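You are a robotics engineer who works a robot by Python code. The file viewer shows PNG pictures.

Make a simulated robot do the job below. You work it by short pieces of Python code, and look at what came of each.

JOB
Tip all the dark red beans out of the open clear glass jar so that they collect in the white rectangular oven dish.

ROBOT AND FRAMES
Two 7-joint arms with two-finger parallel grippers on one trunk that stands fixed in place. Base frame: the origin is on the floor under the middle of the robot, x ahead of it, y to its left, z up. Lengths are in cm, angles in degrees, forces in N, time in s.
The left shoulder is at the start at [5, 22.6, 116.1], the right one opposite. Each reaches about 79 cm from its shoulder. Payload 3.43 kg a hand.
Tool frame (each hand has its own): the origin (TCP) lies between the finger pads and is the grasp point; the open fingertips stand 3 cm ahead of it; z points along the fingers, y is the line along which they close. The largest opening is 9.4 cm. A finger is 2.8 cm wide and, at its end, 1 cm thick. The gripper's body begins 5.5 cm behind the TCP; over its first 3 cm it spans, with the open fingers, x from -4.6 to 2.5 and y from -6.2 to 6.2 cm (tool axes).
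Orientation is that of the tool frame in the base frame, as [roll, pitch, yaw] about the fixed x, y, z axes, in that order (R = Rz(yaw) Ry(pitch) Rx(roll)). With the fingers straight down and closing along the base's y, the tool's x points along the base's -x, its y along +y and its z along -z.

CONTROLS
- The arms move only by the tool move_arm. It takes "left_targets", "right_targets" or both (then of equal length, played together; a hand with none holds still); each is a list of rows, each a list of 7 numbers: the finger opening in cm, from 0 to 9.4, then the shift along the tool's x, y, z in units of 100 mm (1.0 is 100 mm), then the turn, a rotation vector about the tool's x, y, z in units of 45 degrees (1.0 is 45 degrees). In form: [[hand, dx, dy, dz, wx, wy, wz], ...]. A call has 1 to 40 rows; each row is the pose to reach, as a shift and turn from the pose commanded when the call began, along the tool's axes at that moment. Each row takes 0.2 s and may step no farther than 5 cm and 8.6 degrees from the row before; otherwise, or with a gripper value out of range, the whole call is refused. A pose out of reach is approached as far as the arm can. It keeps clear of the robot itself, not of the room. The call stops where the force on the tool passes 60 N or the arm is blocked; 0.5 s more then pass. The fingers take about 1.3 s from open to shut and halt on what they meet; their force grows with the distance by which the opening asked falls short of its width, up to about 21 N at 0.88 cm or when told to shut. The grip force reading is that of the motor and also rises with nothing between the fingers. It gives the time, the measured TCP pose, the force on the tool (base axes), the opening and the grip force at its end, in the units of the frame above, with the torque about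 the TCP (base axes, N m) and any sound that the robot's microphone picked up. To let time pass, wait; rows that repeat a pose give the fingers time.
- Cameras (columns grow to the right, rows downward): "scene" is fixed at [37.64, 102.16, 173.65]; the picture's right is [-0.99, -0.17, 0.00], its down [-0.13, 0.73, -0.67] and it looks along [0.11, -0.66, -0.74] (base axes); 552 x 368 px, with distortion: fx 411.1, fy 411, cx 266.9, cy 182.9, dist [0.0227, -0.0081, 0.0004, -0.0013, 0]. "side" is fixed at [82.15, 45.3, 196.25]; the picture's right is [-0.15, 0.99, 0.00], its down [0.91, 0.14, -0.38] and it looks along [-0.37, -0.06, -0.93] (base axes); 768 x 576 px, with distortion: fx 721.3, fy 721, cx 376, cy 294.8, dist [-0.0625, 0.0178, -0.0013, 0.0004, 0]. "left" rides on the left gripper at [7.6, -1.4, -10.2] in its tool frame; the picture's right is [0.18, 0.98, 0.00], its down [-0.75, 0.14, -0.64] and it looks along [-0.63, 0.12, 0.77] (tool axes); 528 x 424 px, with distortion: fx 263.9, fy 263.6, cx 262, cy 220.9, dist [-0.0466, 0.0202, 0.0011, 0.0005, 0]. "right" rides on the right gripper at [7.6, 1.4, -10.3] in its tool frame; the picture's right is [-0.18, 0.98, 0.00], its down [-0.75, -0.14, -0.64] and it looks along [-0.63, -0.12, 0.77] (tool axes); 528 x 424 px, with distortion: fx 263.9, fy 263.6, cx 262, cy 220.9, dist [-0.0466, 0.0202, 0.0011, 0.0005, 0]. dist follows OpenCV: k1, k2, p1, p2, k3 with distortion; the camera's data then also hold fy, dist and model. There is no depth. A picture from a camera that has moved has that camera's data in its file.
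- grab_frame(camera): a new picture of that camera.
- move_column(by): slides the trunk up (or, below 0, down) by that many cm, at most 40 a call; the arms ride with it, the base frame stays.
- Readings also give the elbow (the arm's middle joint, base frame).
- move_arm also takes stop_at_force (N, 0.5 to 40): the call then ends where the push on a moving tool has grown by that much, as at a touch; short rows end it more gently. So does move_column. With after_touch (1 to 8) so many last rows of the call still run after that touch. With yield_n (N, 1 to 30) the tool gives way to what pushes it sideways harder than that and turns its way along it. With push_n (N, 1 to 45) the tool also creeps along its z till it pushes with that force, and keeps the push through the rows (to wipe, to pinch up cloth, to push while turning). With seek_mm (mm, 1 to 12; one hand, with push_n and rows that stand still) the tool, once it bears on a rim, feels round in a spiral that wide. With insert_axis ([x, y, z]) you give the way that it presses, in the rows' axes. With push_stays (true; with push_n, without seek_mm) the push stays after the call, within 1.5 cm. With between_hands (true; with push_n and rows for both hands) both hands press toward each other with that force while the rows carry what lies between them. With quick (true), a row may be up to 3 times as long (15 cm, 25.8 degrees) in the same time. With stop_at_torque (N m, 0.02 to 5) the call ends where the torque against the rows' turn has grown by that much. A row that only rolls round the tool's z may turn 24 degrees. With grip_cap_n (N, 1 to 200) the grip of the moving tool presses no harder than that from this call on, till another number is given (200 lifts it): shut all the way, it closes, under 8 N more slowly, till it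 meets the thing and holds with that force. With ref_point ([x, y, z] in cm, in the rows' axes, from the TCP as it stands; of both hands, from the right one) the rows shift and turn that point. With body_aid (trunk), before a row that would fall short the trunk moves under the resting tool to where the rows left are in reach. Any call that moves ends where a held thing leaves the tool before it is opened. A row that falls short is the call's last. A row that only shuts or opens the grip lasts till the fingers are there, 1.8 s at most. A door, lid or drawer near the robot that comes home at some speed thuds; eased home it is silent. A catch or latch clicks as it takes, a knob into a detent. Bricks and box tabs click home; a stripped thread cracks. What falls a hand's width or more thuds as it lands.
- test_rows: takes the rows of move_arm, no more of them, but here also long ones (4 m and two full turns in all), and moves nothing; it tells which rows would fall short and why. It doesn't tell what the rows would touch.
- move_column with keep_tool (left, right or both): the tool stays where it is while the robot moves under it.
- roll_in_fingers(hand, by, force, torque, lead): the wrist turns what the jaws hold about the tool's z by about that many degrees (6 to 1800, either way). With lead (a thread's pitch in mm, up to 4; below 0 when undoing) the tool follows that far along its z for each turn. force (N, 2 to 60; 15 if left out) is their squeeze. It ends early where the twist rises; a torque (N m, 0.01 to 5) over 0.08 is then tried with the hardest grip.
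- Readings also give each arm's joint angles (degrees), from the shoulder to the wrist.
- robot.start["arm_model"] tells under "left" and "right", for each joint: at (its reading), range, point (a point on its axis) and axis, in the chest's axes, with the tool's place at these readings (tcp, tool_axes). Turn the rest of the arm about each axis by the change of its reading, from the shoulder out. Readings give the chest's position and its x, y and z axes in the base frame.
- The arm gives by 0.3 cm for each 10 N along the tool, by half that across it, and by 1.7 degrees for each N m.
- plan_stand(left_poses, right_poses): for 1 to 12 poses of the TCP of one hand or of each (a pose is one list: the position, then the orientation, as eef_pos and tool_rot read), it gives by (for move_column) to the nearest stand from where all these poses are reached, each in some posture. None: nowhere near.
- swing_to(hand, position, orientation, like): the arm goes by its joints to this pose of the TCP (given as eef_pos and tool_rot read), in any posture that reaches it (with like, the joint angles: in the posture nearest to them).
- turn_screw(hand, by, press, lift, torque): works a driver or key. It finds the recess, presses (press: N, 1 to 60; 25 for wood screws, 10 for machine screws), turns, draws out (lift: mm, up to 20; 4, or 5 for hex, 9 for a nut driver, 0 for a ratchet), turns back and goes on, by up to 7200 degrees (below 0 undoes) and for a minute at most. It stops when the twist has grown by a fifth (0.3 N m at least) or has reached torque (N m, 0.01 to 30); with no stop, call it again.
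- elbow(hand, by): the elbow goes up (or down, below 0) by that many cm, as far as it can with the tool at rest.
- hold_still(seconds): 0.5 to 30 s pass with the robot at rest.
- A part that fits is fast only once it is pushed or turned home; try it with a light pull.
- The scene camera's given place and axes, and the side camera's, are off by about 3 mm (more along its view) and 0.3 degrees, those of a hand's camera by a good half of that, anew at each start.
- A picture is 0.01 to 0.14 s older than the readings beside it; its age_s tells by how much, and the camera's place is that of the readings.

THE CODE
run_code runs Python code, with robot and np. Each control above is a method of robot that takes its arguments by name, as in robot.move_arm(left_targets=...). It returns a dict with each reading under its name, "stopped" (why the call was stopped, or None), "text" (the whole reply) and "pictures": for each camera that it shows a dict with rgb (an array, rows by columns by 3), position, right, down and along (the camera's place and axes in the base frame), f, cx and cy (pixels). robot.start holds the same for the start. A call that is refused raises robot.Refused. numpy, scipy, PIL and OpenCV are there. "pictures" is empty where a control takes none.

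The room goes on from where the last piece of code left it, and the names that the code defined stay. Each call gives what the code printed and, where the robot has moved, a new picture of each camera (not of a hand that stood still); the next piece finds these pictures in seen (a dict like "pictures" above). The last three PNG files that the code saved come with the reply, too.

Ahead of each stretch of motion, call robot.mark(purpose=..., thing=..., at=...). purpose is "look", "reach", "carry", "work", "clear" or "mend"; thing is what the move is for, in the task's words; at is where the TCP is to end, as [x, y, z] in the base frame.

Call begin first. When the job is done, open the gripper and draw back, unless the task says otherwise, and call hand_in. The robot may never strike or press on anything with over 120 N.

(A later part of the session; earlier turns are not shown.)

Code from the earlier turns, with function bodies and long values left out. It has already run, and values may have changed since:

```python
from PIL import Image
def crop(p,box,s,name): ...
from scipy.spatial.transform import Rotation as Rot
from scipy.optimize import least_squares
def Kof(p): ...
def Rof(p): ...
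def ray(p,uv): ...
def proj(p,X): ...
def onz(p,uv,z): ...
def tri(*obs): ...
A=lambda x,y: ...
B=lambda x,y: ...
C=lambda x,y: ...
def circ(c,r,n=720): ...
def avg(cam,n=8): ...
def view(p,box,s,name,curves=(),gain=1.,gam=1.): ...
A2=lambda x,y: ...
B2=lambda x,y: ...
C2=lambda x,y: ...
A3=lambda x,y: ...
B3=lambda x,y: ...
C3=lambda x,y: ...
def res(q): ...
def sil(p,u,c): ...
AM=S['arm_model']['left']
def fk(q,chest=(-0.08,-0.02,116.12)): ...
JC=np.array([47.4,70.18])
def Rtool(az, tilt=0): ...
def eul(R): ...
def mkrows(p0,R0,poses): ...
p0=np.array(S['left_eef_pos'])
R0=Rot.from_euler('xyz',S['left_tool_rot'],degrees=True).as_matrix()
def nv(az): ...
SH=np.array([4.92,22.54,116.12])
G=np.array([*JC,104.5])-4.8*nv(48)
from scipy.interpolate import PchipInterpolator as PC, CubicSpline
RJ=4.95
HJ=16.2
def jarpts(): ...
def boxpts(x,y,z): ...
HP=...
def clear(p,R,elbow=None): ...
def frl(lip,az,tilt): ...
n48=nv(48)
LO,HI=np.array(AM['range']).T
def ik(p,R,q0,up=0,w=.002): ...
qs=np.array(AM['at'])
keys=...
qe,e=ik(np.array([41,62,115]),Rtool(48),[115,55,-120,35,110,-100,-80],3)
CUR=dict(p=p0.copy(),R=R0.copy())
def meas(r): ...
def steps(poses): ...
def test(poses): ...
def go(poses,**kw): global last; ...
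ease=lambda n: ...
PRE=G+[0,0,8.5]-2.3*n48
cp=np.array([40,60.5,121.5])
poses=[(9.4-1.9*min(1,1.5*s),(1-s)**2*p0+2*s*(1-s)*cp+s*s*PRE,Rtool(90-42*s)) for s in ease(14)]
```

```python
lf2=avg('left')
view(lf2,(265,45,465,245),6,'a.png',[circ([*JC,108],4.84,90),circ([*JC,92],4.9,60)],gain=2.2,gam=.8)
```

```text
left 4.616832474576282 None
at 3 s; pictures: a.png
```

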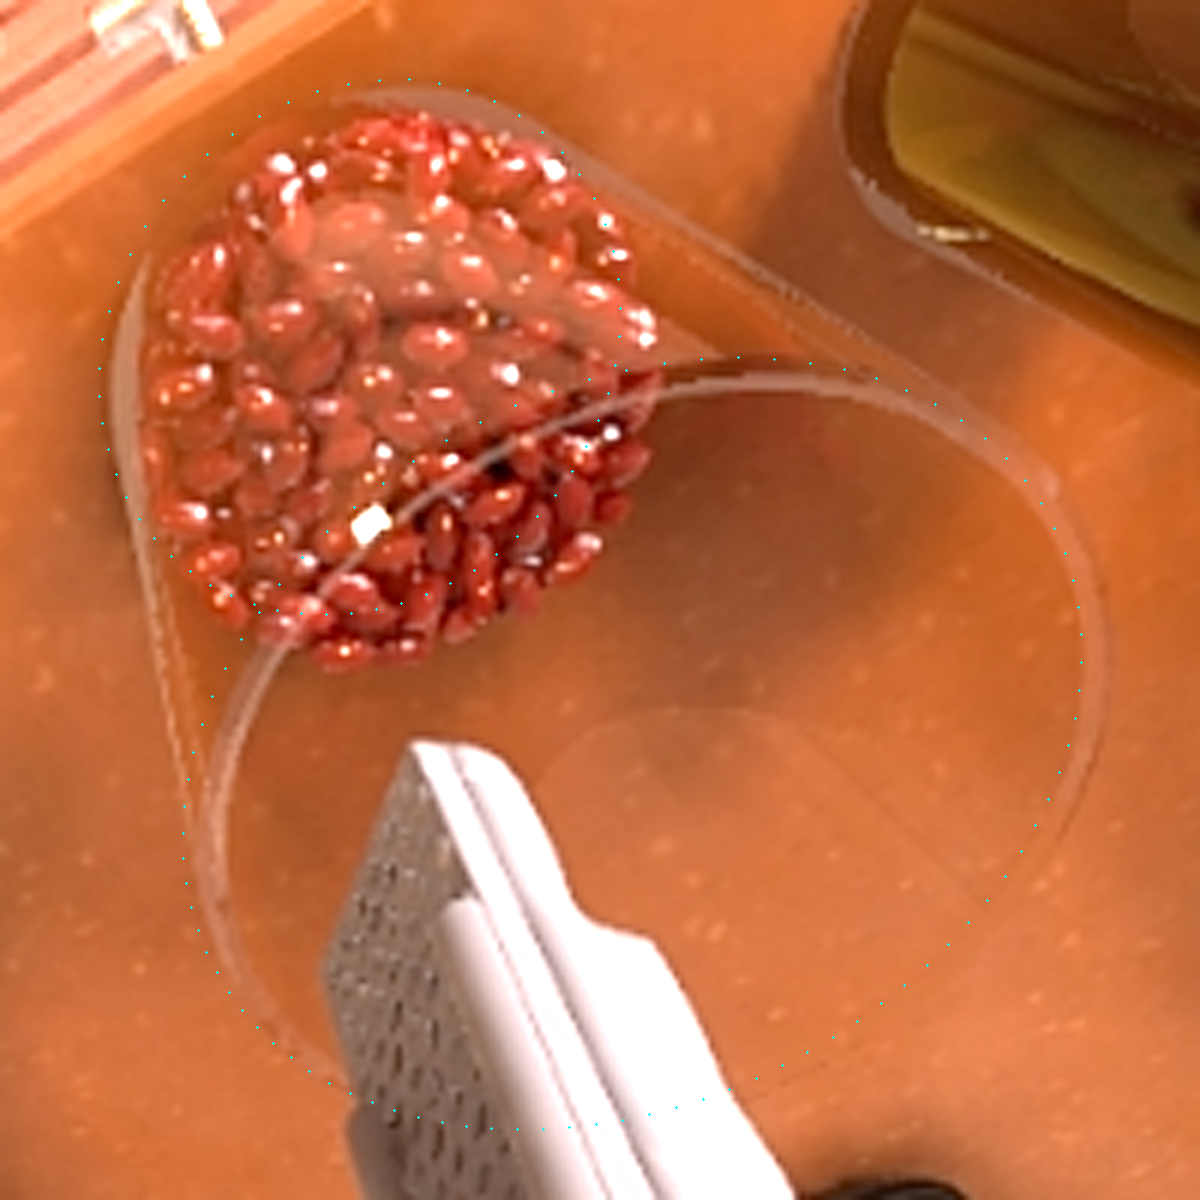

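```python
D=lambda x,y:(265+(x+.5)/6-.5,45+(y+.5)/6-.5)
rl=[D(*u) for u in[(212,860),(222,770),(262,675),(330,583),(440,490),(560,422),(680,388),(780,381),(900,403),(1000,450),(1075,550),(1097,680),(1075,790),(235,970),(300,1055)]]
mp,mR=meas(last)
for z in(107.7,108,108.3):
    X=np.array([onz(lf2,u,z) for u in rl]);r=least_squares(lambda q:np.hypot(*(X[:,:2]-q[:2]).T)-q[2],[*JC,4.8]);print(z,r.x.round(2),np.abs(r.fun).max().round(2),(r.x[:2]-r.x[2]*n48[:2]).round(2))
fp=[np.array([[x,y,z] for z in np.arange(-5,3.01,1)])@mR.T+mp for x in(-1.4,1.4) for y in(-3.69,3.69)]
view(lf2,(90,125,430,295),4,'a.png',fp,gain=1.3,gam=.8)
for y in(-3.69,3.69): print((proj(lf2,mR@[1.4,y,3]+mp)-[90,125]+.5)*4-.5,(proj(lf2,mR@[-1.4,y,3]+mp)-[90,125]+.5)*4-.5)
```

```text
107.7 [47.96 70.38  4.9 ] 0.04 [44.67 66.74]
108 [47.72 70.35  4.81] 0.04 [44.51 66.78]
108.3 [47.49 70.32  4.71] 0.04 [44.34 66.82]
[[425.474361    75.55865982]] [[419.41891299 252.71778933]]
[[961.09702154 168.79644138]] [[899.2339037  326.96162807]]
at 3 s; pictures: a.png
```

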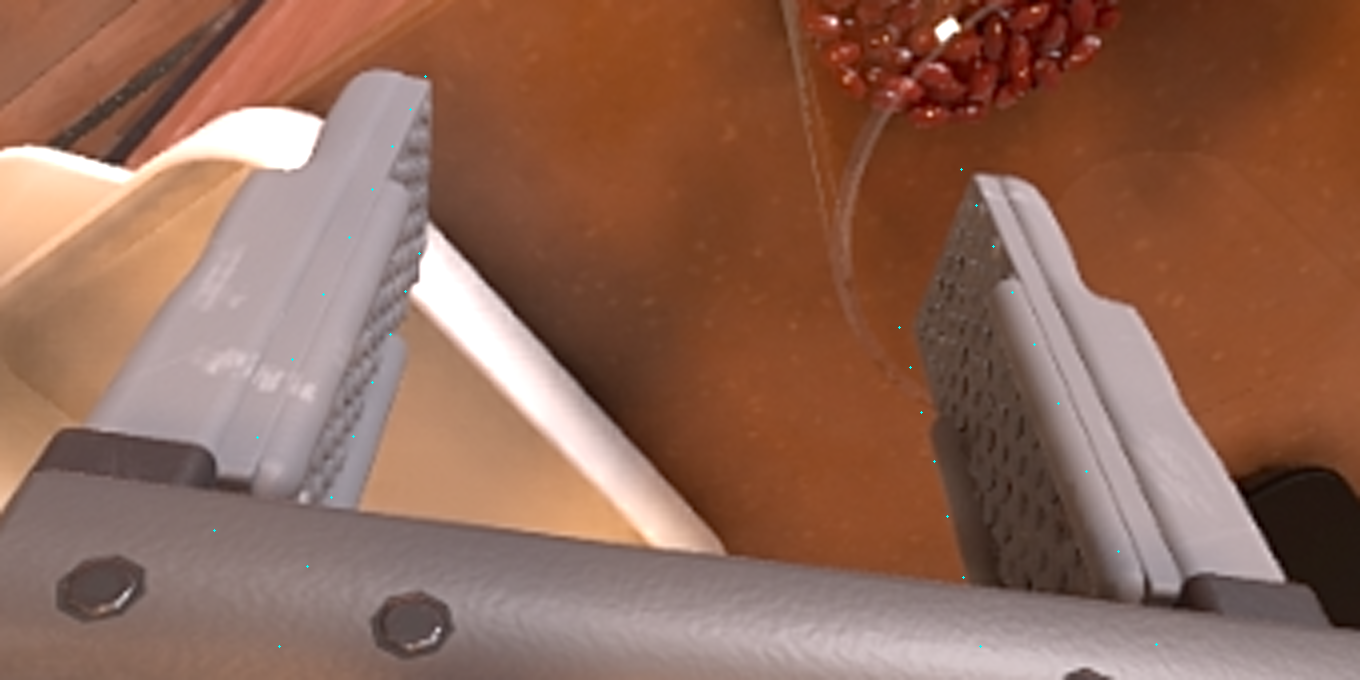

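```python
JC=np.array([47.5,70.25]);G=np.array([*JC,104.4])-4.72*n48;DEP=3.6
poses=[(7.5-4.5*s*s,PRE+(G-PRE)*s,Rtool(48)) for s in ease(8)]
print(G)
if test(poses): go(poses)
```

```text
[ 44.34170354  66.74235642 104.4       ]
8 (np.float64(1.71), np.float64(0.0)) every row is in reach
t: 5.2
left_eef_pos: [44.09, 66.64, 104.4]
left_tool_rot: [180.0, 0.1, 138.1]
left_force: [-1.6, -0.4, 0.5]
left_moment: [0.0, -0.02, 0.01]
left_gripper_width: 3.02
left_grip_force: 0.1
left_joint angles: [-66.0, 125.7, 31.5, 21.6, 130.7, -89.9, -82.0]
left_elbow: [22.64, 46.53, 122.36]
left joints allow a turn about the tool's z of: [90.0, -250.0]
trunk travel left (down, up): [-18.9, 7.8]
chest position: [-0.11, -0.02, 116.13]
chest axes: [[1.0, 0.0, 0.0003], [0.0, 1.0, 0.0], [-0.0003, 0.0, 1.0]]
err [-0.25 -0.1   0.  ] [-0.07 -0.07  0.1 ]
at 5 s; pictures: scene, left, side
```

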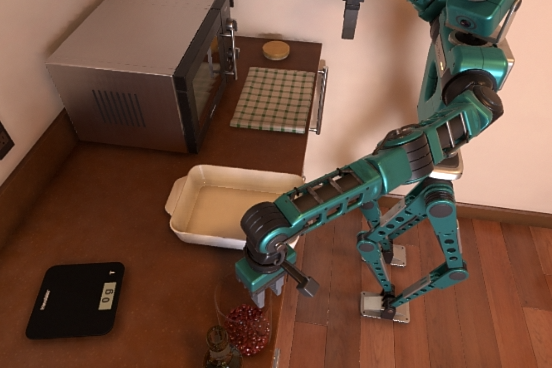

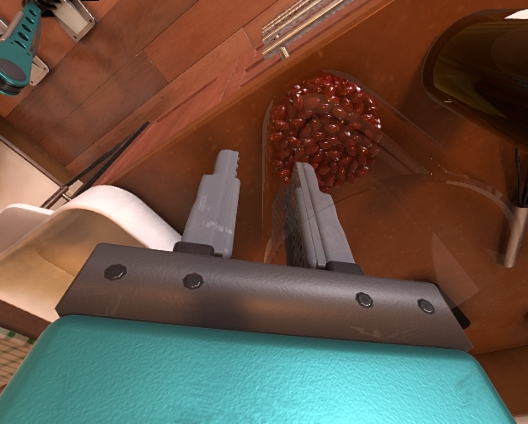

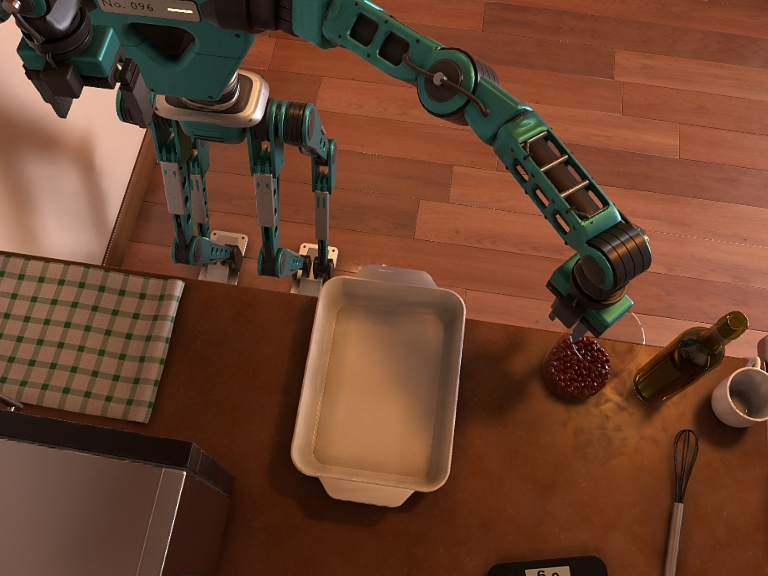

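```python
r=go([(0,G,Rtool(48))])
```

```text
t: 6.2
left_eef_pos: [44.48, 66.74, 104.43]
left_tool_rot: [179.9, 0.1, 138.0]
left_force: [1.3, 0.7, 0.6]
left_mean force: [0.29, 0.4, 0.02]
left_moment: [0.03, -0.02, 0.0]
left_gripper_width: 0.78
left_grip_force: 21.0
left_joint angles: [-66.1, 125.7, 31.6, 21.4, 130.7, -89.9, -82.1]
left_elbow: [22.88, 46.58, 122.01]
left joints allow a turn about the tool's z of: [90.0, -250.0]
trunk travel left (down, up): [-18.9, 7.8]
chest position: [-0.07, -0.01, 116.13]
chest axes: [[1.0, 0.0, -0.0001], [0.0, 1.0, -0.0001], [0.0001, 0.0001, 1.0]]
err [ 0.14 -0.    0.03] [ 0.01 -0.14  0.  ]
at 6 s; pictures: scene, left, side
```

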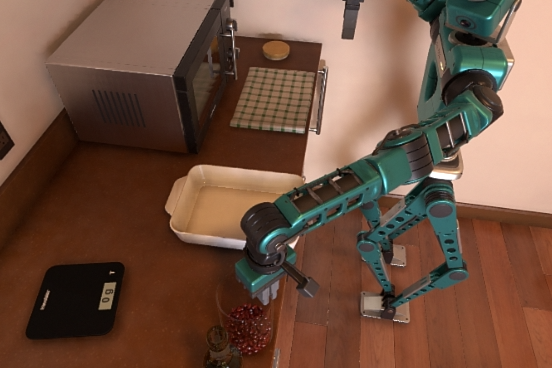

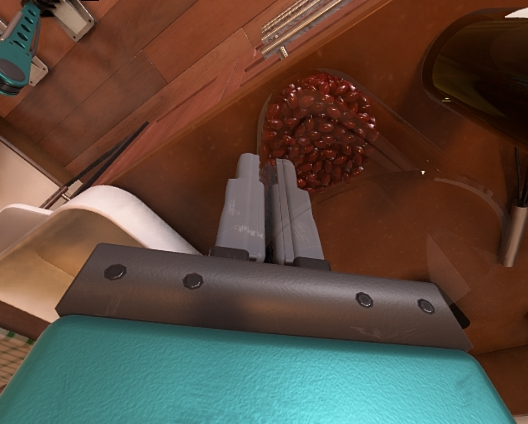

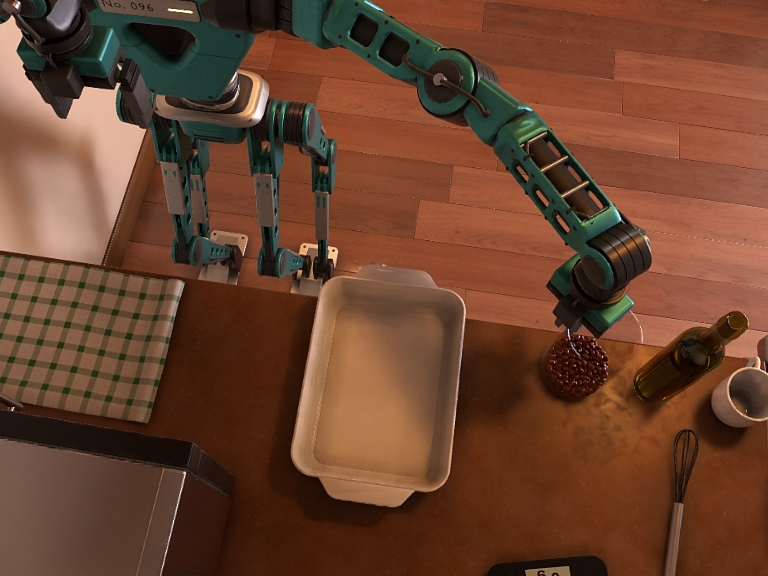

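```python
lfG=avg('left',4);GM=meas(last)[0]
L1=np.array([43.9,64.8,109.4])
cp=G+[-.2,-.3,2.5]
poses=[(0,(1-s)**2*G+2*s*(1-s)*cp+s*s*L1,Rtool(48)) for s in ease(7)]
if test(poses):
    robot.mark(purpose='carry',thing='open clear glass jar with the beans',at=[65.9,41.8,113.7])
    go(poses)
    lfL=avg('left',4)
    Image.fromarray(np.hstack([lfG['rgb'][50:300,230:528],lfL['rgb'][50:300,230:528]])).resize((1490,625),Image.BICUBIC).point(lambda v:min(255,int(v*1.8))).save('a.png')
```

```text
left 3.005684888907467 None
7 (np.float64(1.2), np.float64(0.0)) every row is in reach
t: 7.9
left_eef_pos: [43.78, 64.79, 109.33]
left_tool_rot: [-179.7, -0.1, 138.1]
left_force: [1.3, -0.4, -5.3]
left_moment: [-0.19, 0.19, 0.03]
left_gripper_width: 0.79
left_grip_force: 20.9
left_joint angles: [-53.1, 124.8, 28.6, 31.0, 125.2, -93.5, -76.2]
left_elbow: [20.79, 47.24, 125.81]
left joints allow a turn about the tool's z of: [90.0, -250.0]
trunk travel left (down, up): [-18.9, 7.8]
chest position: [-0.05, 0.03, 116.13]
chest axes: [[1.0, 0.0, -0.0004], [0.0, 1.0, -0.0006], [0.0004, 0.0006, 1.0]]
err [-0.12 -0.01 -0.07] [-0.16  0.27  0.1 ]
left 3.439203432409012 None
at 8 s; pictures: scene, left, side, a.png
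```

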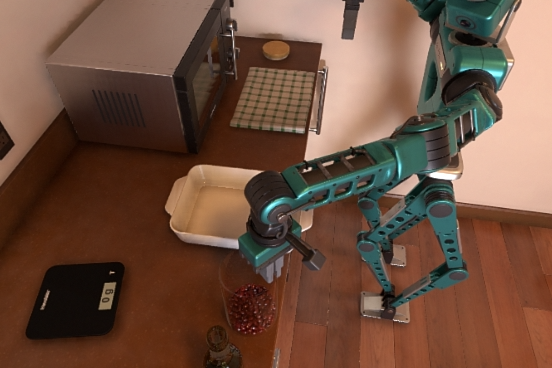

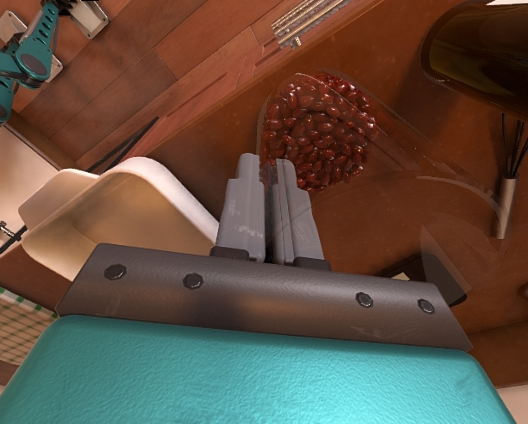

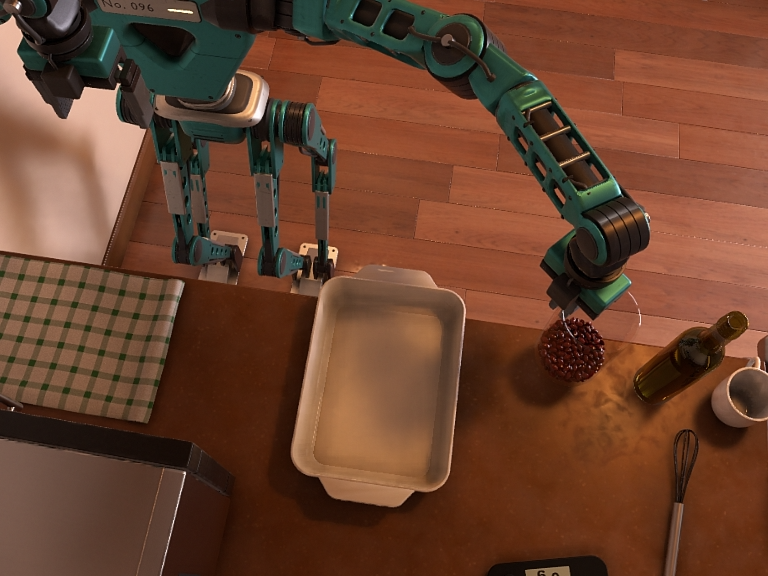

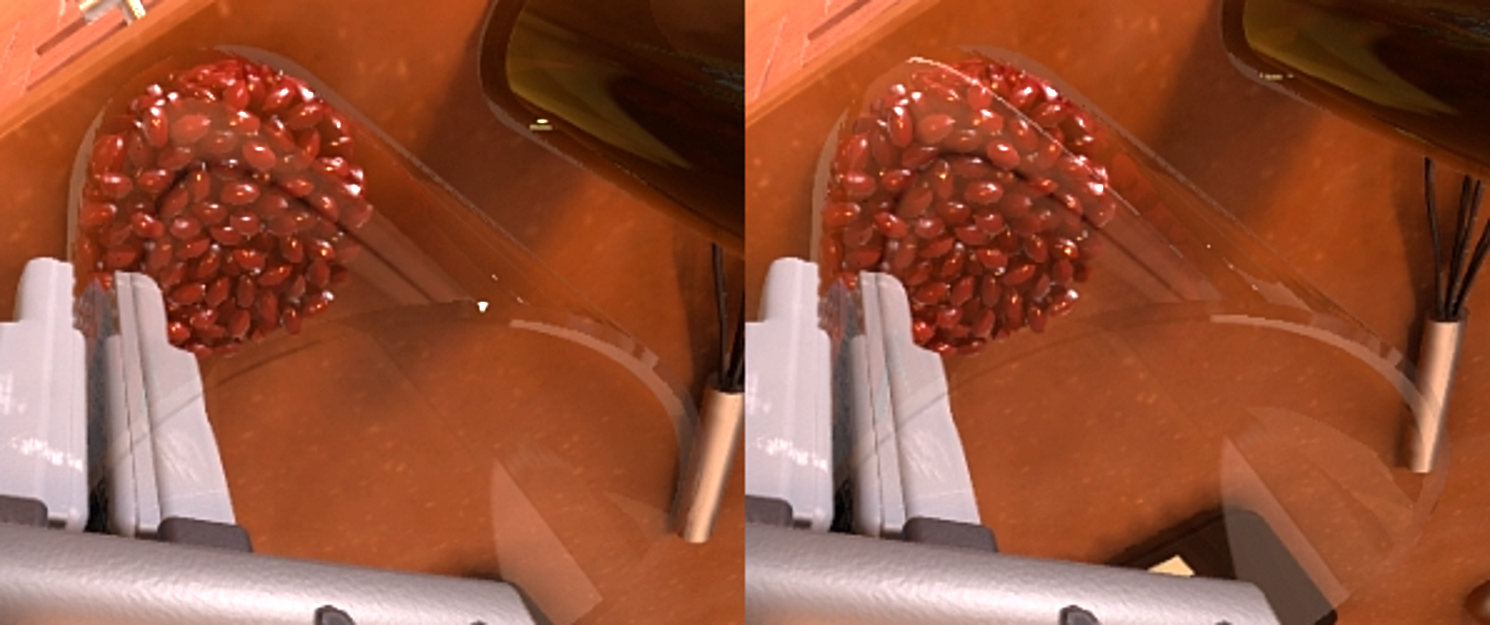

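```python
LIP=np.array([0,9.55,-DEP])
def jarpts():
    t=np.linspace(0,2*np.pi,36,endpoint=False)
    return np.vstack([np.c_[RJ*np.cos(t),4.6+RJ*np.sin(t),np.full(36,z)] for z in np.linspace(-DEP,HJ-DEP,17)])
HP=np.vstack([HP,boxpts((2.5,11),(-3.8,1),(-13.5,-8))])
def path(keys,n,prof=None):
    K=np.array([[*p,az,ti] for p,az,ti in keys]);d=np.diff(K,axis=0)
    u=np.r_[0,np.cumsum(np.sqrt((d[:,:3]**2).sum(1)/9+(d[:,3:]**2).sum(1)/36))];u/=u[-1]
    f=PC(u,K)
    if prof is None:
        v=np.minimum(1,np.minimum(np.arange(n)+.5,n-np.arange(n)-.5)/min(5,n/2));v=np.sin(v*np.pi/2);prof=np.cumsum(v)/v.sum()
    return [(0,k[:3],Rtool(k[3],k[4])) for k in f(np.clip(prof,0,1))]
def mkcarry(AZ):
    ly=41.8+(AZ-180)*.1
    return [(L1,48,0),(np.array([45,60.5,113.]),66,1),(np.array([47.5,55.5,115.7]),95,6),(np.array([53,49,117.3]),135+(AZ-180)*.5,18),(frl([55,ly+.7,112],AZ-12,42),AZ-12,42),(frl([59,ly,106.3],AZ,68),AZ,68),(frl([60,ly,103.2],AZ,80),AZ,80)]
def mkpour(AZ):
    ly=41.8+(AZ-180)*.1
    return [(frl([60,ly,103.2],AZ,80),AZ,80)]+[(frl([60.5,ly,z],AZ,t),AZ,t) for z,t in((100.2,90),(99.4,98),(99.5,106),(101,115),(104.3,125))]
for AZ in(180,190,200):
    ps=path(mkcarry(AZ),30)+path(mkpour(AZ),9);q=np.array(last['left_joint angles']);print(AZ);test(ps)
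    for i,(g,p,R) in enumerate(ps):
        q,e=ik(p,R,q)
        if i%2: print(i,p.round(1),q.round(0),round(e,2),list(map(float,clear(p,R,fk(q)[2][3]).values())))
```

```text
180
39 (np.float64(2.6), np.float64(8.19)) every row is in reach
1 [ 44.1  63.8 110.3] [-51. 125.  28.  33. 125. -94. -71.] 0.0 [9.7, 97.7, 18.6, 26.6, 6.3, 44.9]
3 [ 44.7  61.5 112.3] [-47. 127.  27.  38. 125. -95. -57.] 0.0 [7.9, 99.6, 20.1, 28.1, 8.2, 43.2]
5 [ 45.6  59.  114. ] [-45. 129.  26.  39. 127. -97. -41.] 0.0 [6.3, 101.0, 21.6, 29.1, 10.3, 41.2]
7 [ 46.7  56.8 115.2] [-46. 131.  27.  38. 131. -99. -27.] 0.0 [5.4, 101.9, 22.9, 29.5, 12.4, 38.9]
9 [ 48.1  54.7 116. ] [-46. 133.  27.  37. 135. -99. -12.] 0.0 [5.4, 102.3, 23.5, 29.8, 14.7, 36.2]
11 [ 49.6  52.6 116.7] [-46. 134.  28.  38. 139. -98.   3.] 0.0 [5.3, 102.6, 23.6, 30.2, 17.1, 33.2]
13 [ 51.4  50.6 117.2] [-45. 135.  28.  40. 142. -93.  18.] 0.0 [4.8, 102.6, 23.2, 30.5, 19.6, 29.6]
15 [ 53.7  48.4 117.3] [-43. 135.  28.  46. 145. -85.  33.] 0.0 [4.3, 102.2, 22.8, 30.8, 22.4, 25.5]
17 [ 57.2  45.3 117. ] [-44. 136.  28.  50. 147. -75.  46.] 0.0 [5.0, 101.5, 21.8, 30.5, 26.2, 19.9]
19 [ 61.2  42.3 116.5] [-45. 139.  28.  55. 148. -61.  59.] 0.0 [6.4, 100.7, 21.0, 29.9, 30.4, 14.4]
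21 [ 64.   40.6 115.8] [-44. 140.  26.  61. 147. -45.  70.] 0.0 [3.8, 100.1, 20.1, 28.8, 33.4, 11.3]
23 [ 65.2  41.  115.1] [-40. 140.  19.  71. 144. -25.  80.] 0.0 [1.7, 99.8, 18.3, 26.3, 33.9, 11.9]
25 [ 65.9  41.8 114.1] [-39. 143.   8.  81. 146.   1.  86.] 0.0 [2.0, 100.1, 15.8, 21.5, 33.2, 13.3]
27 [ 65.6  41.8 112.7] [-41. 141.   6.  86. 146.  20.  83.] 0.0 [2.8, 100.4, 13.5, 16.5, 32.8, 13.4]
29 [ 65.2  41.8 112. ] [-43. 139.   7.  88. 146.  27.  82.] 0.0 [2.7, 100.4, 12.5, 14.3, 32.7, 13.4]
31 [ 64.7  41.8 110.5] [-46. 137.   8.  89. 144.  36.  81.] 0.0 [2.1, 99.9, 11.0, 11.0, 32.7, 13.4]
33 [ 62.5  41.8 109.4] [-54. 132.  11.  92. 138.  56.  80.] 0.0 [2.6, 99.4, 6.2, 5.0, 32.4, 13.4]
35 [ 59.8  41.8 111.1] [-59. 129.  14.  93. 132.  75.  79.] 0.0 [6.2, 100.9, 4.1, 1.6, 32.2, 13.4]
37 [ 58.2  41.8 113.7] [-59. 128.  15.  93. 129.  83.  78.] 0.0 [9.6, 103.8, 4.5, 1.5, 32.2, 13.4]
190
39 (np.float64(2.35), np.float64(8.19)) left hand would fall short: row 29, 30, 31, 32, 33, 34, 35, 36, 37, 38, 39 (row 29: joint 1, 7 at its end (1 is at the shoulder); short by 0.6 cm and 3.0 degrees; another posture of the arm reaches the last pose; with body_aid the robot looks for a place from which the rows are in reach)
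1 [ 44.1  63.8 110.3] [-51. 125.  28.  33. 125. -94. -71.] 0.0 [9.7, 97.7, 18.6, 26.6, 6.3, 44.9]
3 [ 44.7  61.4 112.4] [-46. 127.  27.  38. 125. -95. -56.] 0.0 [7.8, 99.6, 20.1, 28.1, 8.3, 43.1]
5 [ 45.7  58.8 114.1] [-45. 129.  26.  39. 127. -97. -40.] 0.0 [6.2, 101.1, 21.8, 29.1, 10.4, 41.0]
7 [ 46.9  56.5 115.3] [-46. 132.  27.  37. 132. -99. -25.] 0.0 [5.3, 102.0, 23.0, 29.6, 12.7, 38.6]
9 [ 48.2  54.4 116.1] [-46. 133.  27.  37. 136. -99. -10.] 0.0 [5.4, 102.3, 23.6, 29.9, 15.0, 35.9]
11 [ 49.7  52.4 116.7] [-45. 134.  27.  39. 139. -97.   6.] 0.0 [5.3, 102.6, 23.5, 30.4, 17.4, 32.9]
13 [ 51.4  50.5 117.2] [-43. 134.  27.  43. 142. -91.  23.] 0.0 [4.8, 102.6, 23.2, 30.8, 19.9, 29.6]
15 [ 53.4  48.7 117.3] [-41. 134.  26.  48. 144. -84.  38.] 0.0 [4.3, 102.3, 22.8, 31.1, 22.4, 25.9]
17 [ 56.9  46.5 117. ] [-42. 136.  26.  51. 146. -73.  52.] 0.0 [4.5, 101.6, 21.9, 30.8, 25.4, 21.2]
19 [ 61.   44.4 116.5] [-44. 139.  25.  54. 146. -60.  65.] 0.0 [5.5, 100.8, 20.8, 30.1, 28.9, 16.7]
21 [ 64.   43.2 115.9] [-43. 141.  22.  60. 145. -45.  78.] 0.0 [4.2, 100.1, 19.7, 29.1, 31.5, 14.6]
23 [ 65.2  43.4 115.2] [-39. 144.  11.  71. 141. -23.  93.] 0.0 [1.8, 99.8, 18.0, 26.9, 32.4, 15.3]
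25 [ 65.8  44.  114.2] [-44. 131.  28.  81.  62. -21. 159.] 0.01 [2.0, 100.1, 15.5, 21.6, 32.7, 16.0]
27 [ 65.5  43.9 112.7] [-66. 117.  59.  87.  25. -30. 172.] 0.0 [2.8, 100.4, 13.1, 16.1, 32.6, 16.0]
29 [ 65.1  43.7 112. ] [-66. 116.  59.  88.  23. -29. 172.] 1.55 [2.7, 100.4, 12.1, 14.1, 32.7, 15.9]
31 [ 64.6  43.6 110.5] [-66. 114.  58.  90.  21. -28. 172.] 3.61 [2.1, 99.9, 10.5, 11.1, 32.8, 15.8]
33 [ 62.5  43.2 109.4] [-66. 107.  60.  97.  12. -28. 172.] 7.85 [2.6, 99.4, 6.4, 5.1, 32.8, 15.8]
35 [ 59.8  42.7 111.1] [-66. 100.  64. 107.   2. -31. 172.] 11.31 [6.3, 100.9, 4.1, 1.7, 32.6, 15.8]
37 [ 58.2  42.4 113.7] [-66.  97.  67. 111.  -4. -34. 172.] 12.71 [9.3, 103.8, 4.4, 1.6, 32.6, 15.8]
200
39 (np.float64(2.13), np.float64(8.25)) left hand would fall short: row 29, 30, 31, 32, 33, 34, 35, 36, 37, 38, 39 (row 29: joint 1, 7 at its end (1 is at the shoulder); short by 1.0 cm and 5.0 degrees; another posture of the arm reaches the last pose; with body_aid the robot looks for a place from which the rows are in reach)
1 [ 44.1  63.8 110.3] [-51. 125.  28.  33. 125. -94. -70.] 0.0 [9.6, 97.7, 18.6, 26.7, 6.3, 44.9]
3 [ 44.7  61.3 112.4] [-46. 127.  27.  38. 125. -95. -56.] 0.0 [7.7, 99.7, 20.2, 28.2, 8.3, 43.0]
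5 [ 45.8  58.6 114.2] [-45. 129.  26.  39. 128. -97. -39.] 0.0 [6.1, 101.2, 21.9, 29.2, 10.6, 40.8]
7 [ 47.   56.3 115.4] [-46. 132.  27.  37. 132. -99. -24.] 0.0 [5.3, 102.0, 23.2, 29.6, 12.9, 38.3]
9 [ 48.4  54.1 116.1] [-46. 133.  27.  38. 136. -99.  -7.] 0.0 [5.4, 102.4, 23.6, 30.0, 15.3, 35.5]
11 [ 49.8  52.1 116.8] [-44. 134.  27.  41. 139. -95.  10.] 0.0 [5.2, 102.6, 23.4, 30.6, 17.8, 32.6]
13 [ 51.4  50.2 117.2] [-42. 134.  26.  45. 142. -90.  27.] 0.0 [4.7, 102.6, 23.2, 31.1, 20.3, 29.4]
15 [ 53.3  48.8 117.3] [-40. 134.  25.  50. 143. -82.  43.] 0.0 [4.3, 102.3, 22.8, 31.4, 22.5, 26.2]
17 [ 56.7  47.6 117.1] [-41. 136.  24.  52. 144. -72.  57.] 0.0 [4.2, 101.7, 22.0, 31.0, 24.9, 22.4]
19 [ 60.7  46.5 116.6] [-43. 140.  22.  53. 145. -60.  72.] 0.0 [4.2, 100.9, 20.8, 30.4, 27.5, 19.1]
21 [ 63.8  45.9 116. ] [-43. 143.  18.  58. 143. -45.  87.] 0.0 [4.1, 100.2, 19.5, 29.4, 29.7, 17.9]
23 [ 64.9  45.9 115.3] [-39. 147.   8.  69. 134. -25. 108.] 0.0 [2.0, 99.8, 17.8, 27.2, 30.8, 18.1]
25 [ 65.5  46.1 114.2] [-42. 136.  22.  80.  59. -27. 172.] 0.0 [1.9, 100.1, 15.2, 22.1, 31.4, 18.1]
27 [ 65.2  45.9 112.8] [-66. 119.  60.  86.  28. -40. 172.] 0.68 [2.6, 100.4, 12.7, 16.3, 31.5, 17.9]
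29 [ 64.9  45.6 112. ] [-66. 117.  60.  88.  25. -40. 172.] 2.24 [2.6, 100.4, 11.7, 14.3, 31.7, 17.7]
31 [ 64.4  45.3 110.5] [-66. 115.  59.  90.  22. -39. 172.] 4.24 [2.0, 99.9, 10.1, 11.3, 31.8, 17.6]
33 [ 62.4  44.5 109.4] [-66. 109.  60.  98.  12. -40. 172.] 8.31 [2.7, 99.4, 6.7, 5.4, 31.9, 17.5]
35 [ 59.8  43.6 111.1] [-66. 103.  62. 108.  -1. -45. 172.] 11.44 [6.3, 100.9, 4.4, 2.1, 31.9, 17.5]
37 [ 58.3  43.  113.7] [-66. 101.  64. 113.  -9. -50. 172.] 12.55 [8.8, 103.8, 4.7, 2.0, 31.9, 17.5]
at 8 s; pictures: scene, side
```

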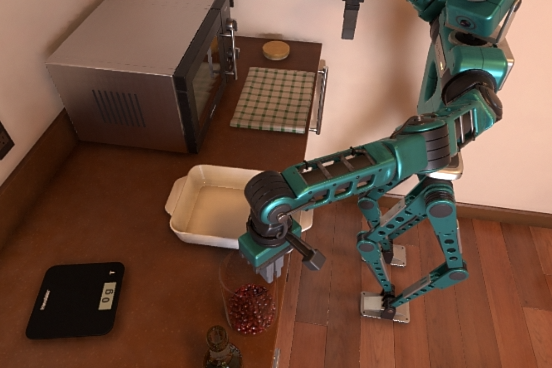

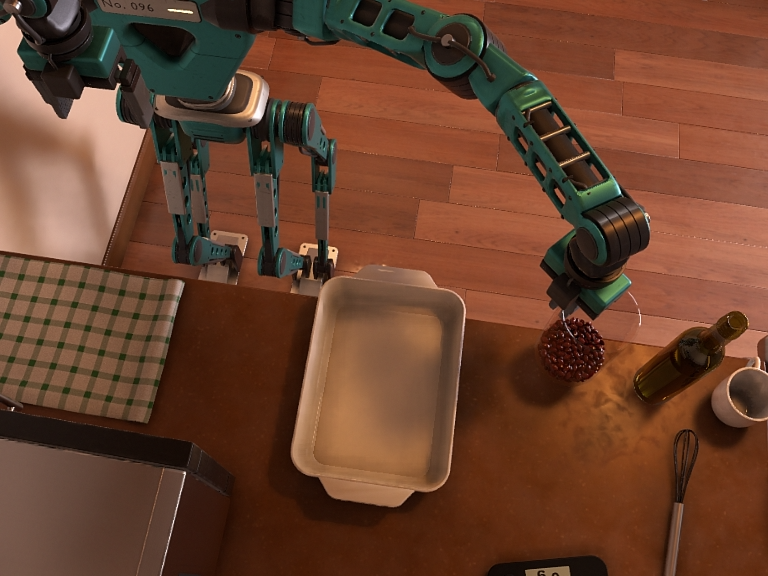

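```python
def mkcarry(AZ):
    ly=41.8+(AZ-180)*.1
    return [(L1,48,0),(np.array([45,60.5,113.]),66,1),(np.array([47.5,55.5,115.7]),95,6),(np.array([53,49.3,117.5]),135+(AZ-180)*.5,18),(frl([54.5,ly+1.5,112.8],AZ-8,42),AZ-8,42),(frl([58.8,ly,106.9],AZ,68),AZ,68),(frl([60,ly,103.3],AZ,80),AZ,80)]
for AZ in(160,165,170,175,180,185):
    ks=mkcarry(AZ)+mkpour(AZ)[1:]
    print(AZ);test([(0,p,Rtool(a,t)) for p,a,t in ks[1:]+ks[-2::-1]]);test(path(mkcarry(AZ),32)+path(mkpour(AZ),8))
AZ=173
ps=path(mkcarry(AZ),32)+path(mkpour(AZ),8);q=np.array(last['left_joint angles'])
for i,(g,p,R) in enumerate(ps):
    q,e=ik(p,R,q)
    if i%2: print(i,p.round(1),(p+R@LIP).round(1),q.round(0),round(e,2),list(map(float,clear(p,R,fk(q)[2][3]).values())))
```

```text
160
22 (np.float64(15.94), np.float64(35.98)) left hand would fall short: row 6, 7, 8, 9, 10, 11, 12, 13, 14, 15, 16 (row 6: joint 1, 5 at its end (1 is at the shoulder); short by 0.5 cm and 2.0 degrees; another posture of the arm reaches the last pose; with body_aid the robot looks for a place from which the rows are in reach)
40 (np.float64(2.63), np.float64(9.13)) left hand would fall short: row 31, 32, 33, 34, 35, 36, 37, 38, 39, 40 (row 31: joint 1, 5 at its end (1 is at the shoulder); short by 0.3 cm and 1.0 degrees; another posture of the arm reaches the last pose; with body_aid the robot looks for a place from which the rows are in reach)
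165
22 (np.float64(15.22), np.float64(37.86)) left hand would fall short: row 18, 19, 20, 21 (row 18: joint 2, 7 at its end (1 is at the shoulder); short by 2.5 cm and 25.0 degrees; another posture of the arm reaches the last pose; with body_aid the robot looks for a place from which the rows are in reach)
40 (np.float64(2.51), np.float64(9.13)) every row is in reach
170
22 (np.float64(14.52), np.float64(39.81)) every row is in reach
40 (np.float64(2.39), np.float64(9.12)) every row is in reach
175
22 (np.float64(13.84), np.float64(41.82)) every row is in reach
40 (np.float64(2.26), np.float64(9.12)) every row is in reach
180
22 (np.float64(13.18), np.float64(43.87)) every row is in reach
40 (np.float64(2.12), np.float64(9.12)) every row is in reach
185
22 (np.float64(12.56), np.float64(45.97)) every row is in reach
40 (np.float64(2.06), np.float64(9.12)) left hand would fall short: row 31, 32, 33, 34, 35, 36, 37, 38, 39, 40 (row 31: joint 1, 7 at its end (1 is at the shoulder); short by 0.5 cm and 2.0 degrees; another posture of the arm reaches the last pose; with body_aid the robot looks for a place from which the rows are in reach)
1 [ 44.1  63.9 110.2] [ 50.   71.4 113.8] [-51. 125.  28.  33. 125. -94. -71.] 0.0 [9.8, 97.6, 18.5, 26.6, 6.2, 45.0]
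3 [ 44.6  61.8 112.1] [ 49.4  70.1 115.6] [-47. 126.  27.  37. 125. -95. -59.] 0.0 [8.1, 99.4, 19.9, 27.9, 7.9, 43.4]
5 [ 45.4  59.5 113.7] [ 48.5  68.6 117. ] [-45. 128.  26.  39. 127. -97. -44.] 0.0 [6.5, 100.8, 21.3, 28.9, 9.9, 41.6]
7 [ 46.4  57.4 114.8] [ 47.5  67.1 117.8] [-45. 131.  27.  38. 130. -98. -31.] 0.0 [5.5, 101.7, 22.6, 29.4, 11.8, 39.6]
9 [ 47.5  55.4 115.7] [ 46.6  65.3 118.3] [-46. 133.  27.  37. 134. -99. -18.] 0.0 [5.3, 102.2, 23.4, 29.7, 13.8, 37.2]
11 [ 49.   53.5 116.5] [ 46.   63.1 118.5] [-47. 134.  28.  36. 138. -99.  -4.] 0.0 [5.5, 102.5, 23.7, 30.0, 16.0, 34.5]
13 [ 50.7  51.7 117.2] [ 45.8  60.5 118.5] [-47. 135.  29.  36. 141. -97.   9.] 0.0 [5.3, 102.7, 23.6, 30.2, 18.3, 31.3]
15 [ 52.6  49.7 117.5] [ 46.1  57.5 118.1] [-46. 135.  29.  40. 144. -91.  22.] 0.0 [4.7, 102.6, 23.2, 30.4, 20.7, 27.6]
17 [ 55.2  47.1 117.4] [ 47.4  53.7 117.2] [-44. 136.  29.  45. 146. -83.  35.] 0.0 [4.5, 102.2, 22.6, 30.5, 23.7, 23.1]
19 [ 58.4  44.  117.2] [ 49.7  49.1 116. ] [-44. 137.  29.  51. 148. -71.  49.] 0.0 [6.3, 101.6, 21.8, 30.4, 27.7, 17.7]
21 [ 61.6  41.3 116.9] [ 52.3  44.9 114.5] [-43. 139.  28.  57. 148. -58.  60.] 0.0 [6.3, 101.1, 21.3, 30.1, 31.5, 13.0]
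23 [ 63.7  40.1 116.5] [ 54.5  42.6 112.8] [-42. 139.  26.  63. 147. -44.  68.] 0.0 [4.2, 100.8, 20.6, 29.0, 33.6, 10.7]
25 [ 65.   40.2 115.8] [ 56.5  41.6 110.3] [-40. 136.  22.  72. 144. -25.  74.] 0.0 [2.4, 100.6, 18.5, 26.2, 34.1, 10.5]
27 [ 65.7  40.2 114.6] [ 58.6  41.1 107.3] [-40. 134.  18.  81. 143.  -3.  76.] 0.0 [2.7, 100.8, 15.8, 21.4, 33.6, 11.0]
29 [ 65.4  40.4 112.9] [ 59.7  41.1 104.5] [-45. 128.  22.  85. 139.  11.  74.] 0.0 [3.0, 100.7, 13.4, 16.5, 32.7, 11.1]
31 [ 65.2  40.5 112.1] [ 60.   41.1 103.3] [-48. 126.  24.  86. 136.  16.  74.] 0.0 [2.8, 100.5, 12.3, 14.4, 32.4, 11.2]
33 [ 64.5  40.6 110.2] [ 60.4  41.1 100.9] [-54. 123.  27.  88. 129.  26.  75.] 0.0 [2.0, 99.9, 10.5, 10.4, 32.2, 11.2]
35 [ 61.8  40.9 109.5] [60.5 41.1 99.4] [-63. 119.  30.  90. 119.  49.  79.] 0.0 [3.3, 99.4, 5.3, 3.8, 31.9, 11.2]
37 [ 59.   41.3 112.2] [ 60.5  41.1 102.1] [-66. 119.  30.  90. 114.  68.  81.] 0.0 [7.7, 102.1, 4.1, 1.4, 31.5, 11.3]
39 [ 58.   41.4 114.2] [ 60.5  41.1 104.3] [-66. 118.  31.  91. 113.  73.  81.] 0.0 [9.9, 104.3, 4.6, 1.7, 31.4, 11.4]
at 8 s; pictures: scene, side
```

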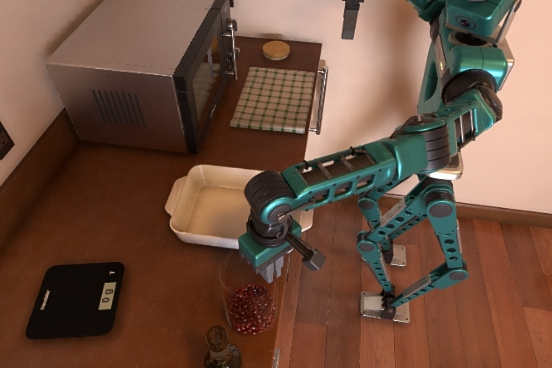

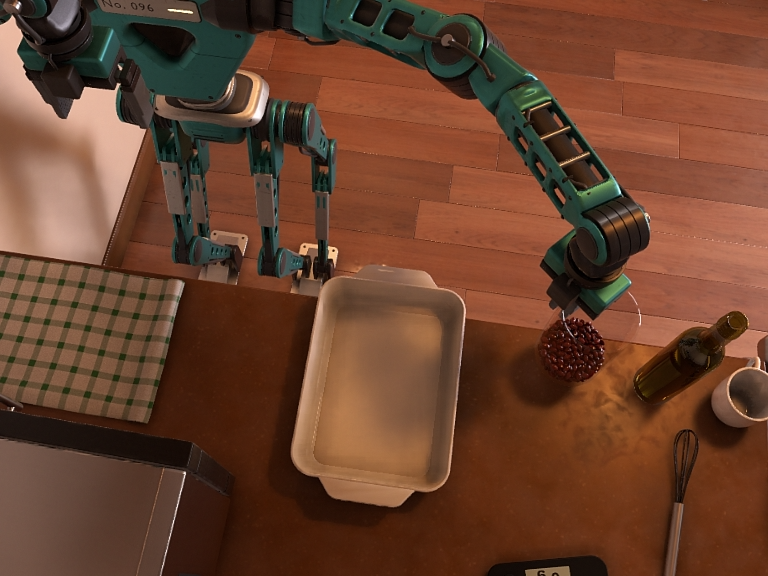

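```python
AZ=175
def prof(n,a,b):
    i=np.arange(n)+.5;v=np.sin(np.minimum(1,np.minimum(i/a,(n-i)/b))*np.pi/2);return np.cumsum(v)/v.sum()
ps=path(mkcarry(AZ),34,prof(34,4,11))
if test(ps):
    robot.mark(purpose='carry',thing='open clear glass jar with the beans',at=ps[-1][1].round(1).tolist())
    go(ps)
```

```text
34 (np.float64(2.24), np.float64(6.32)) every row is in reach
t: 15.9
left_eef_pos: [65.12, 40.75, 112.19]
left_tool_rot: [-100.3, 0.0, -95.0]
left_force: [0.4, 0.3, -5.1]
left_moment: [0.0, 0.35, -0.03]
left_gripper_width: 0.79
left_grip_force: 21.4
left_joint angles: [-42.5, 135.6, 9.3, 87.7, 134.2, 23.9, 87.8]
left_elbow: [21.15, 43.73, 131.23]
left joints allow a turn about the tool's z of: [270.0, -130.0]
trunk travel left (down, up): [-18.9, 7.8]
chest position: [0.12, -0.03, 116.11]
chest axes: [[1.0, 0.0, -0.0007], [0.0, 1.0, -0.0003], [0.0007, 0.0003, 1.0]]
err [-0.06 -0.1   0.11] [ 0.03  0.3  -0.  ]
at 16 s; pictures: scene, left, side
```

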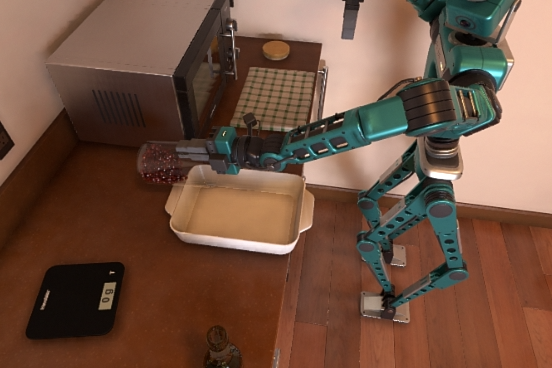

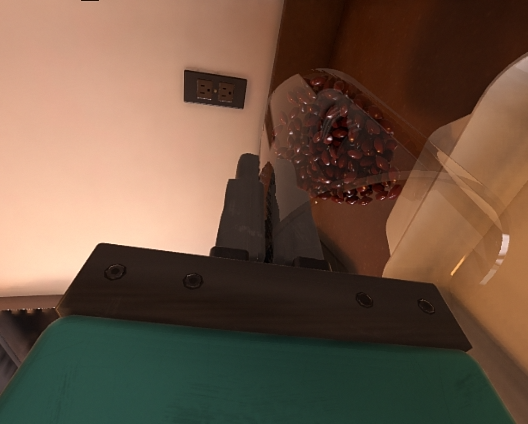

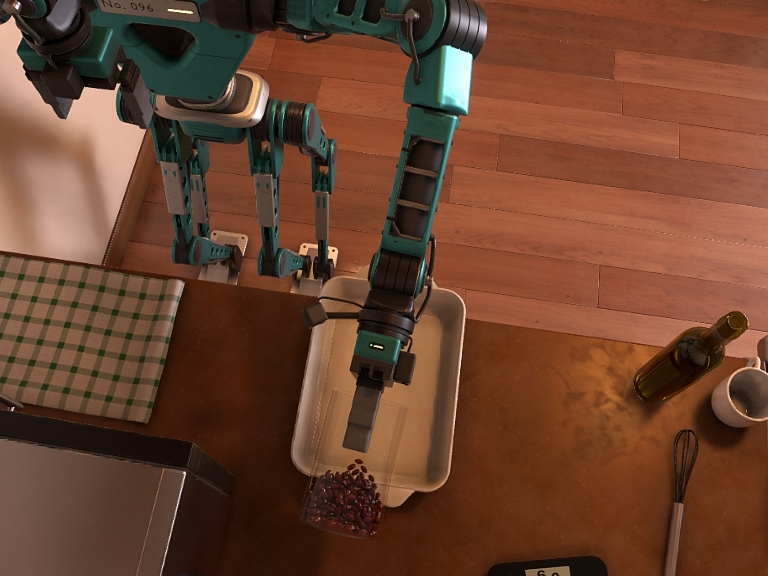

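```python
ZL=PC([80,90,98,104,110,115,125,135],[103.3,100.1,99.0,98.7,99.7,101.2,104.4,107.5]);XL=PC([80,90,135],[60,60.5,60.5])
def pour(t): return (0,frl([float(XL(t)),41.3,float(ZL(t))],AZ,t),Rtool(AZ,t))
ts=PC([0,2,7,20,22],[80,82,91,103.3,104])(np.arange(1,23))
ps=[pour(t) for t in ts]
for g,p,R in ps[::3]: print(list(map(float,clear(p,R,[24,44,127]).values())))
if test(ps):
    robot.mark(purpose='work',thing='tip the beans from the jar into the oven dish',at=pour(115)[1].round(1).tolist())
    go(ps)
```

```text
[2.7, 100.4, 12.1, 13.8, 32.6, 11.8]
[2.1, 100.0, 10.8, 11.0, 32.5, 11.9]
[1.9, 99.9, 8.9, 8.1, 32.5, 11.9]
[1.9, 99.3, 7.4, 6.4, 32.3, 11.9]
[2.1, 99.0, 6.3, 5.0, 32.2, 11.9]
[2.3, 98.8, 5.4, 4.0, 32.1, 11.9]
[2.6, 98.7, 4.9, 3.3, 32.1, 11.9]
[2.7, 98.7, 4.7, 2.9, 32.0, 11.9]
22 (np.float64(0.53), np.float64(2.06)) every row is in reach
t: 20.9
left_eef_pos: [61.58, 41.07, 108.8]
left_tool_rot: [-76.0, 0.0, -94.8]
left_force: [0.0, 0.9, -5.2]
left_moment: [0.07, 0.45, 0.05]
left_gripper_width: 0.79
left_grip_force: 21.4
left_joint angles: [-58.0, 127.3, 15.9, 91.0, 126.9, 59.5, 81.8]
left_elbow: [21.81, 46.44, 124.41]
left joints allow a turn about the tool's z of: [270.0, -90.0]
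trunk travel left (down, up): [-18.9, 7.8]
chest position: [0.12, -0.02, 116.11]
chest axes: [[1.0, 0.0, -0.0007], [0.0, 1.0, -0.0004], [0.0007, 0.0004, 1.0]]
err [-0.1  -0.13 -0.04] [0.  0.  0.2]
at 21 s; pictures: scene, left, side
```

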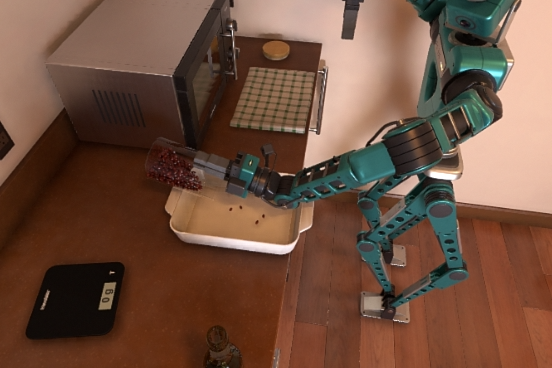

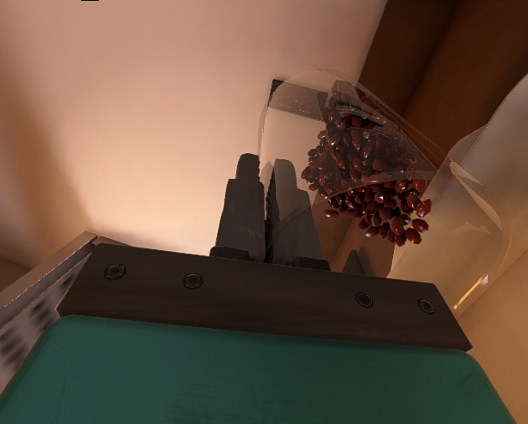

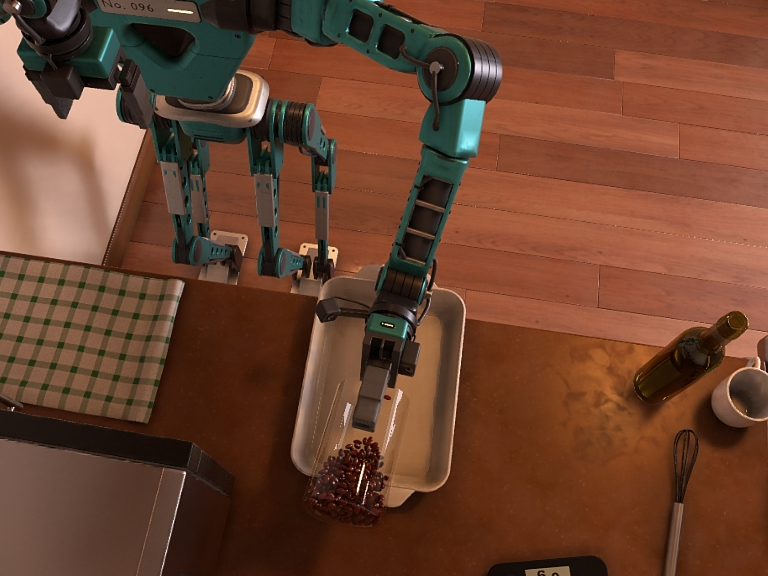

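```python
ZL=PC([80,90,98,104,110,115,120,125,130,135],[103.3,100.1,99.0,98.7,98.8,100.0,101.5,103.1,104.8,106.5]);XL=PC([80,90,104,114,135],[60,60.5,60.5,62,62])
ts=104+13*prof(22,2,3)
ps=[pour(t) for t in ts]
q=np.array(last['left_joint angles'])
for g,p,R in ps[::3]+[pour(t) for t in(120,125,130,135)]:
    q,e=ik(p,R,q);print(q.round(0),round(e,2),list(map(float,clear(p,R,fk(q)[2][3]).values())))
test(ps+[pour(t) for t in(120,125,130,135)])
if test(ps): go(ps)
```

```text
[-59. 127.  16.  90. 127.  60.  82.] 0.0 [2.8, 98.7, 4.6, 2.8, 32.0, 11.9]
[-60. 127.  17.  90. 126.  62.  83.] 0.0 [3.0, 98.7, 4.4, 2.3, 32.0, 11.9]
[-62. 128.  18.  89. 126.  64.  83.] 0.0 [3.2, 98.7, 4.4, 1.9, 32.0, 11.9]
[-63. 128.  19.  88. 125.  67.  83.] 0.0 [3.3, 98.8, 4.6, 1.7, 31.9, 12.0]
[-64. 128.  19.  87. 125.  68.  84.] 0.0 [3.7, 99.1, 4.8, 1.6, 31.9, 12.0]
[-65. 128.  20.  86. 125.  70.  84.] 0.0 [4.4, 99.7, 4.9, 1.6, 31.9, 12.0]
[-65. 128.  20.  87. 124.  72.  84.] 0.0 [5.0, 100.2, 4.8, 1.5, 31.9, 12.0]
[-65. 128.  21.  87. 124.  73.  84.] 0.0 [5.5, 100.6, 4.8, 1.5, 31.8, 12.0]
[-65. 127.  21.  87. 123.  76.  83.] 0.0 [6.5, 101.5, 4.9, 1.4, 31.8, 12.0]
[-66. 127.  22.  87. 122.  80.  83.] 0.0 [8.2, 103.1, 5.1, 1.4, 31.7, 12.0]
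[-66. 126.  23.  86. 121.  84.  83.] 0.0 [9.7, 104.8, 5.4, 1.6, 31.7, 12.1]
[-66. 127.  23.  86. 120.  89.  83.] 0.0 [11.0, 106.5, 5.7, 1.9, 31.6, 12.4]
26 (np.float64(1.67), np.float64(5.0)) every row is in reach
22 (np.float64(0.22), np.float64(0.64)) every row is in reach
t: 27.1
left_eef_pos: [60.81, 41.37, 110.84]
left_tool_rot: [-63.0, -0.2, -94.8]
left_force: [-0.1, -0.3, -3.7]
left_moment: [0.05, 0.31, 0.02]
left_gripper_width: 0.79
left_grip_force: 20.4
left_joint angles: [-64.9, 126.9, 21.2, 87.4, 123.4, 72.7, 82.8]
left_elbow: [22.87, 46.28, 122.15]
left joints allow a turn about the tool's z of: [270.0, -90.0]
trunk travel left (down, up): [-18.9, 7.8]
chest position: [0.1, -0.03, 116.11]
chest axes: [[1.0, 0.0, -0.0005], [0.0, 1.0, -0.0003], [0.0005, 0.0003, 1.0]]
err [-0.07 -0.03  0.13] [-0.2   0.02  0.2 ]
at 27 s; pictures: scene, left, side
```

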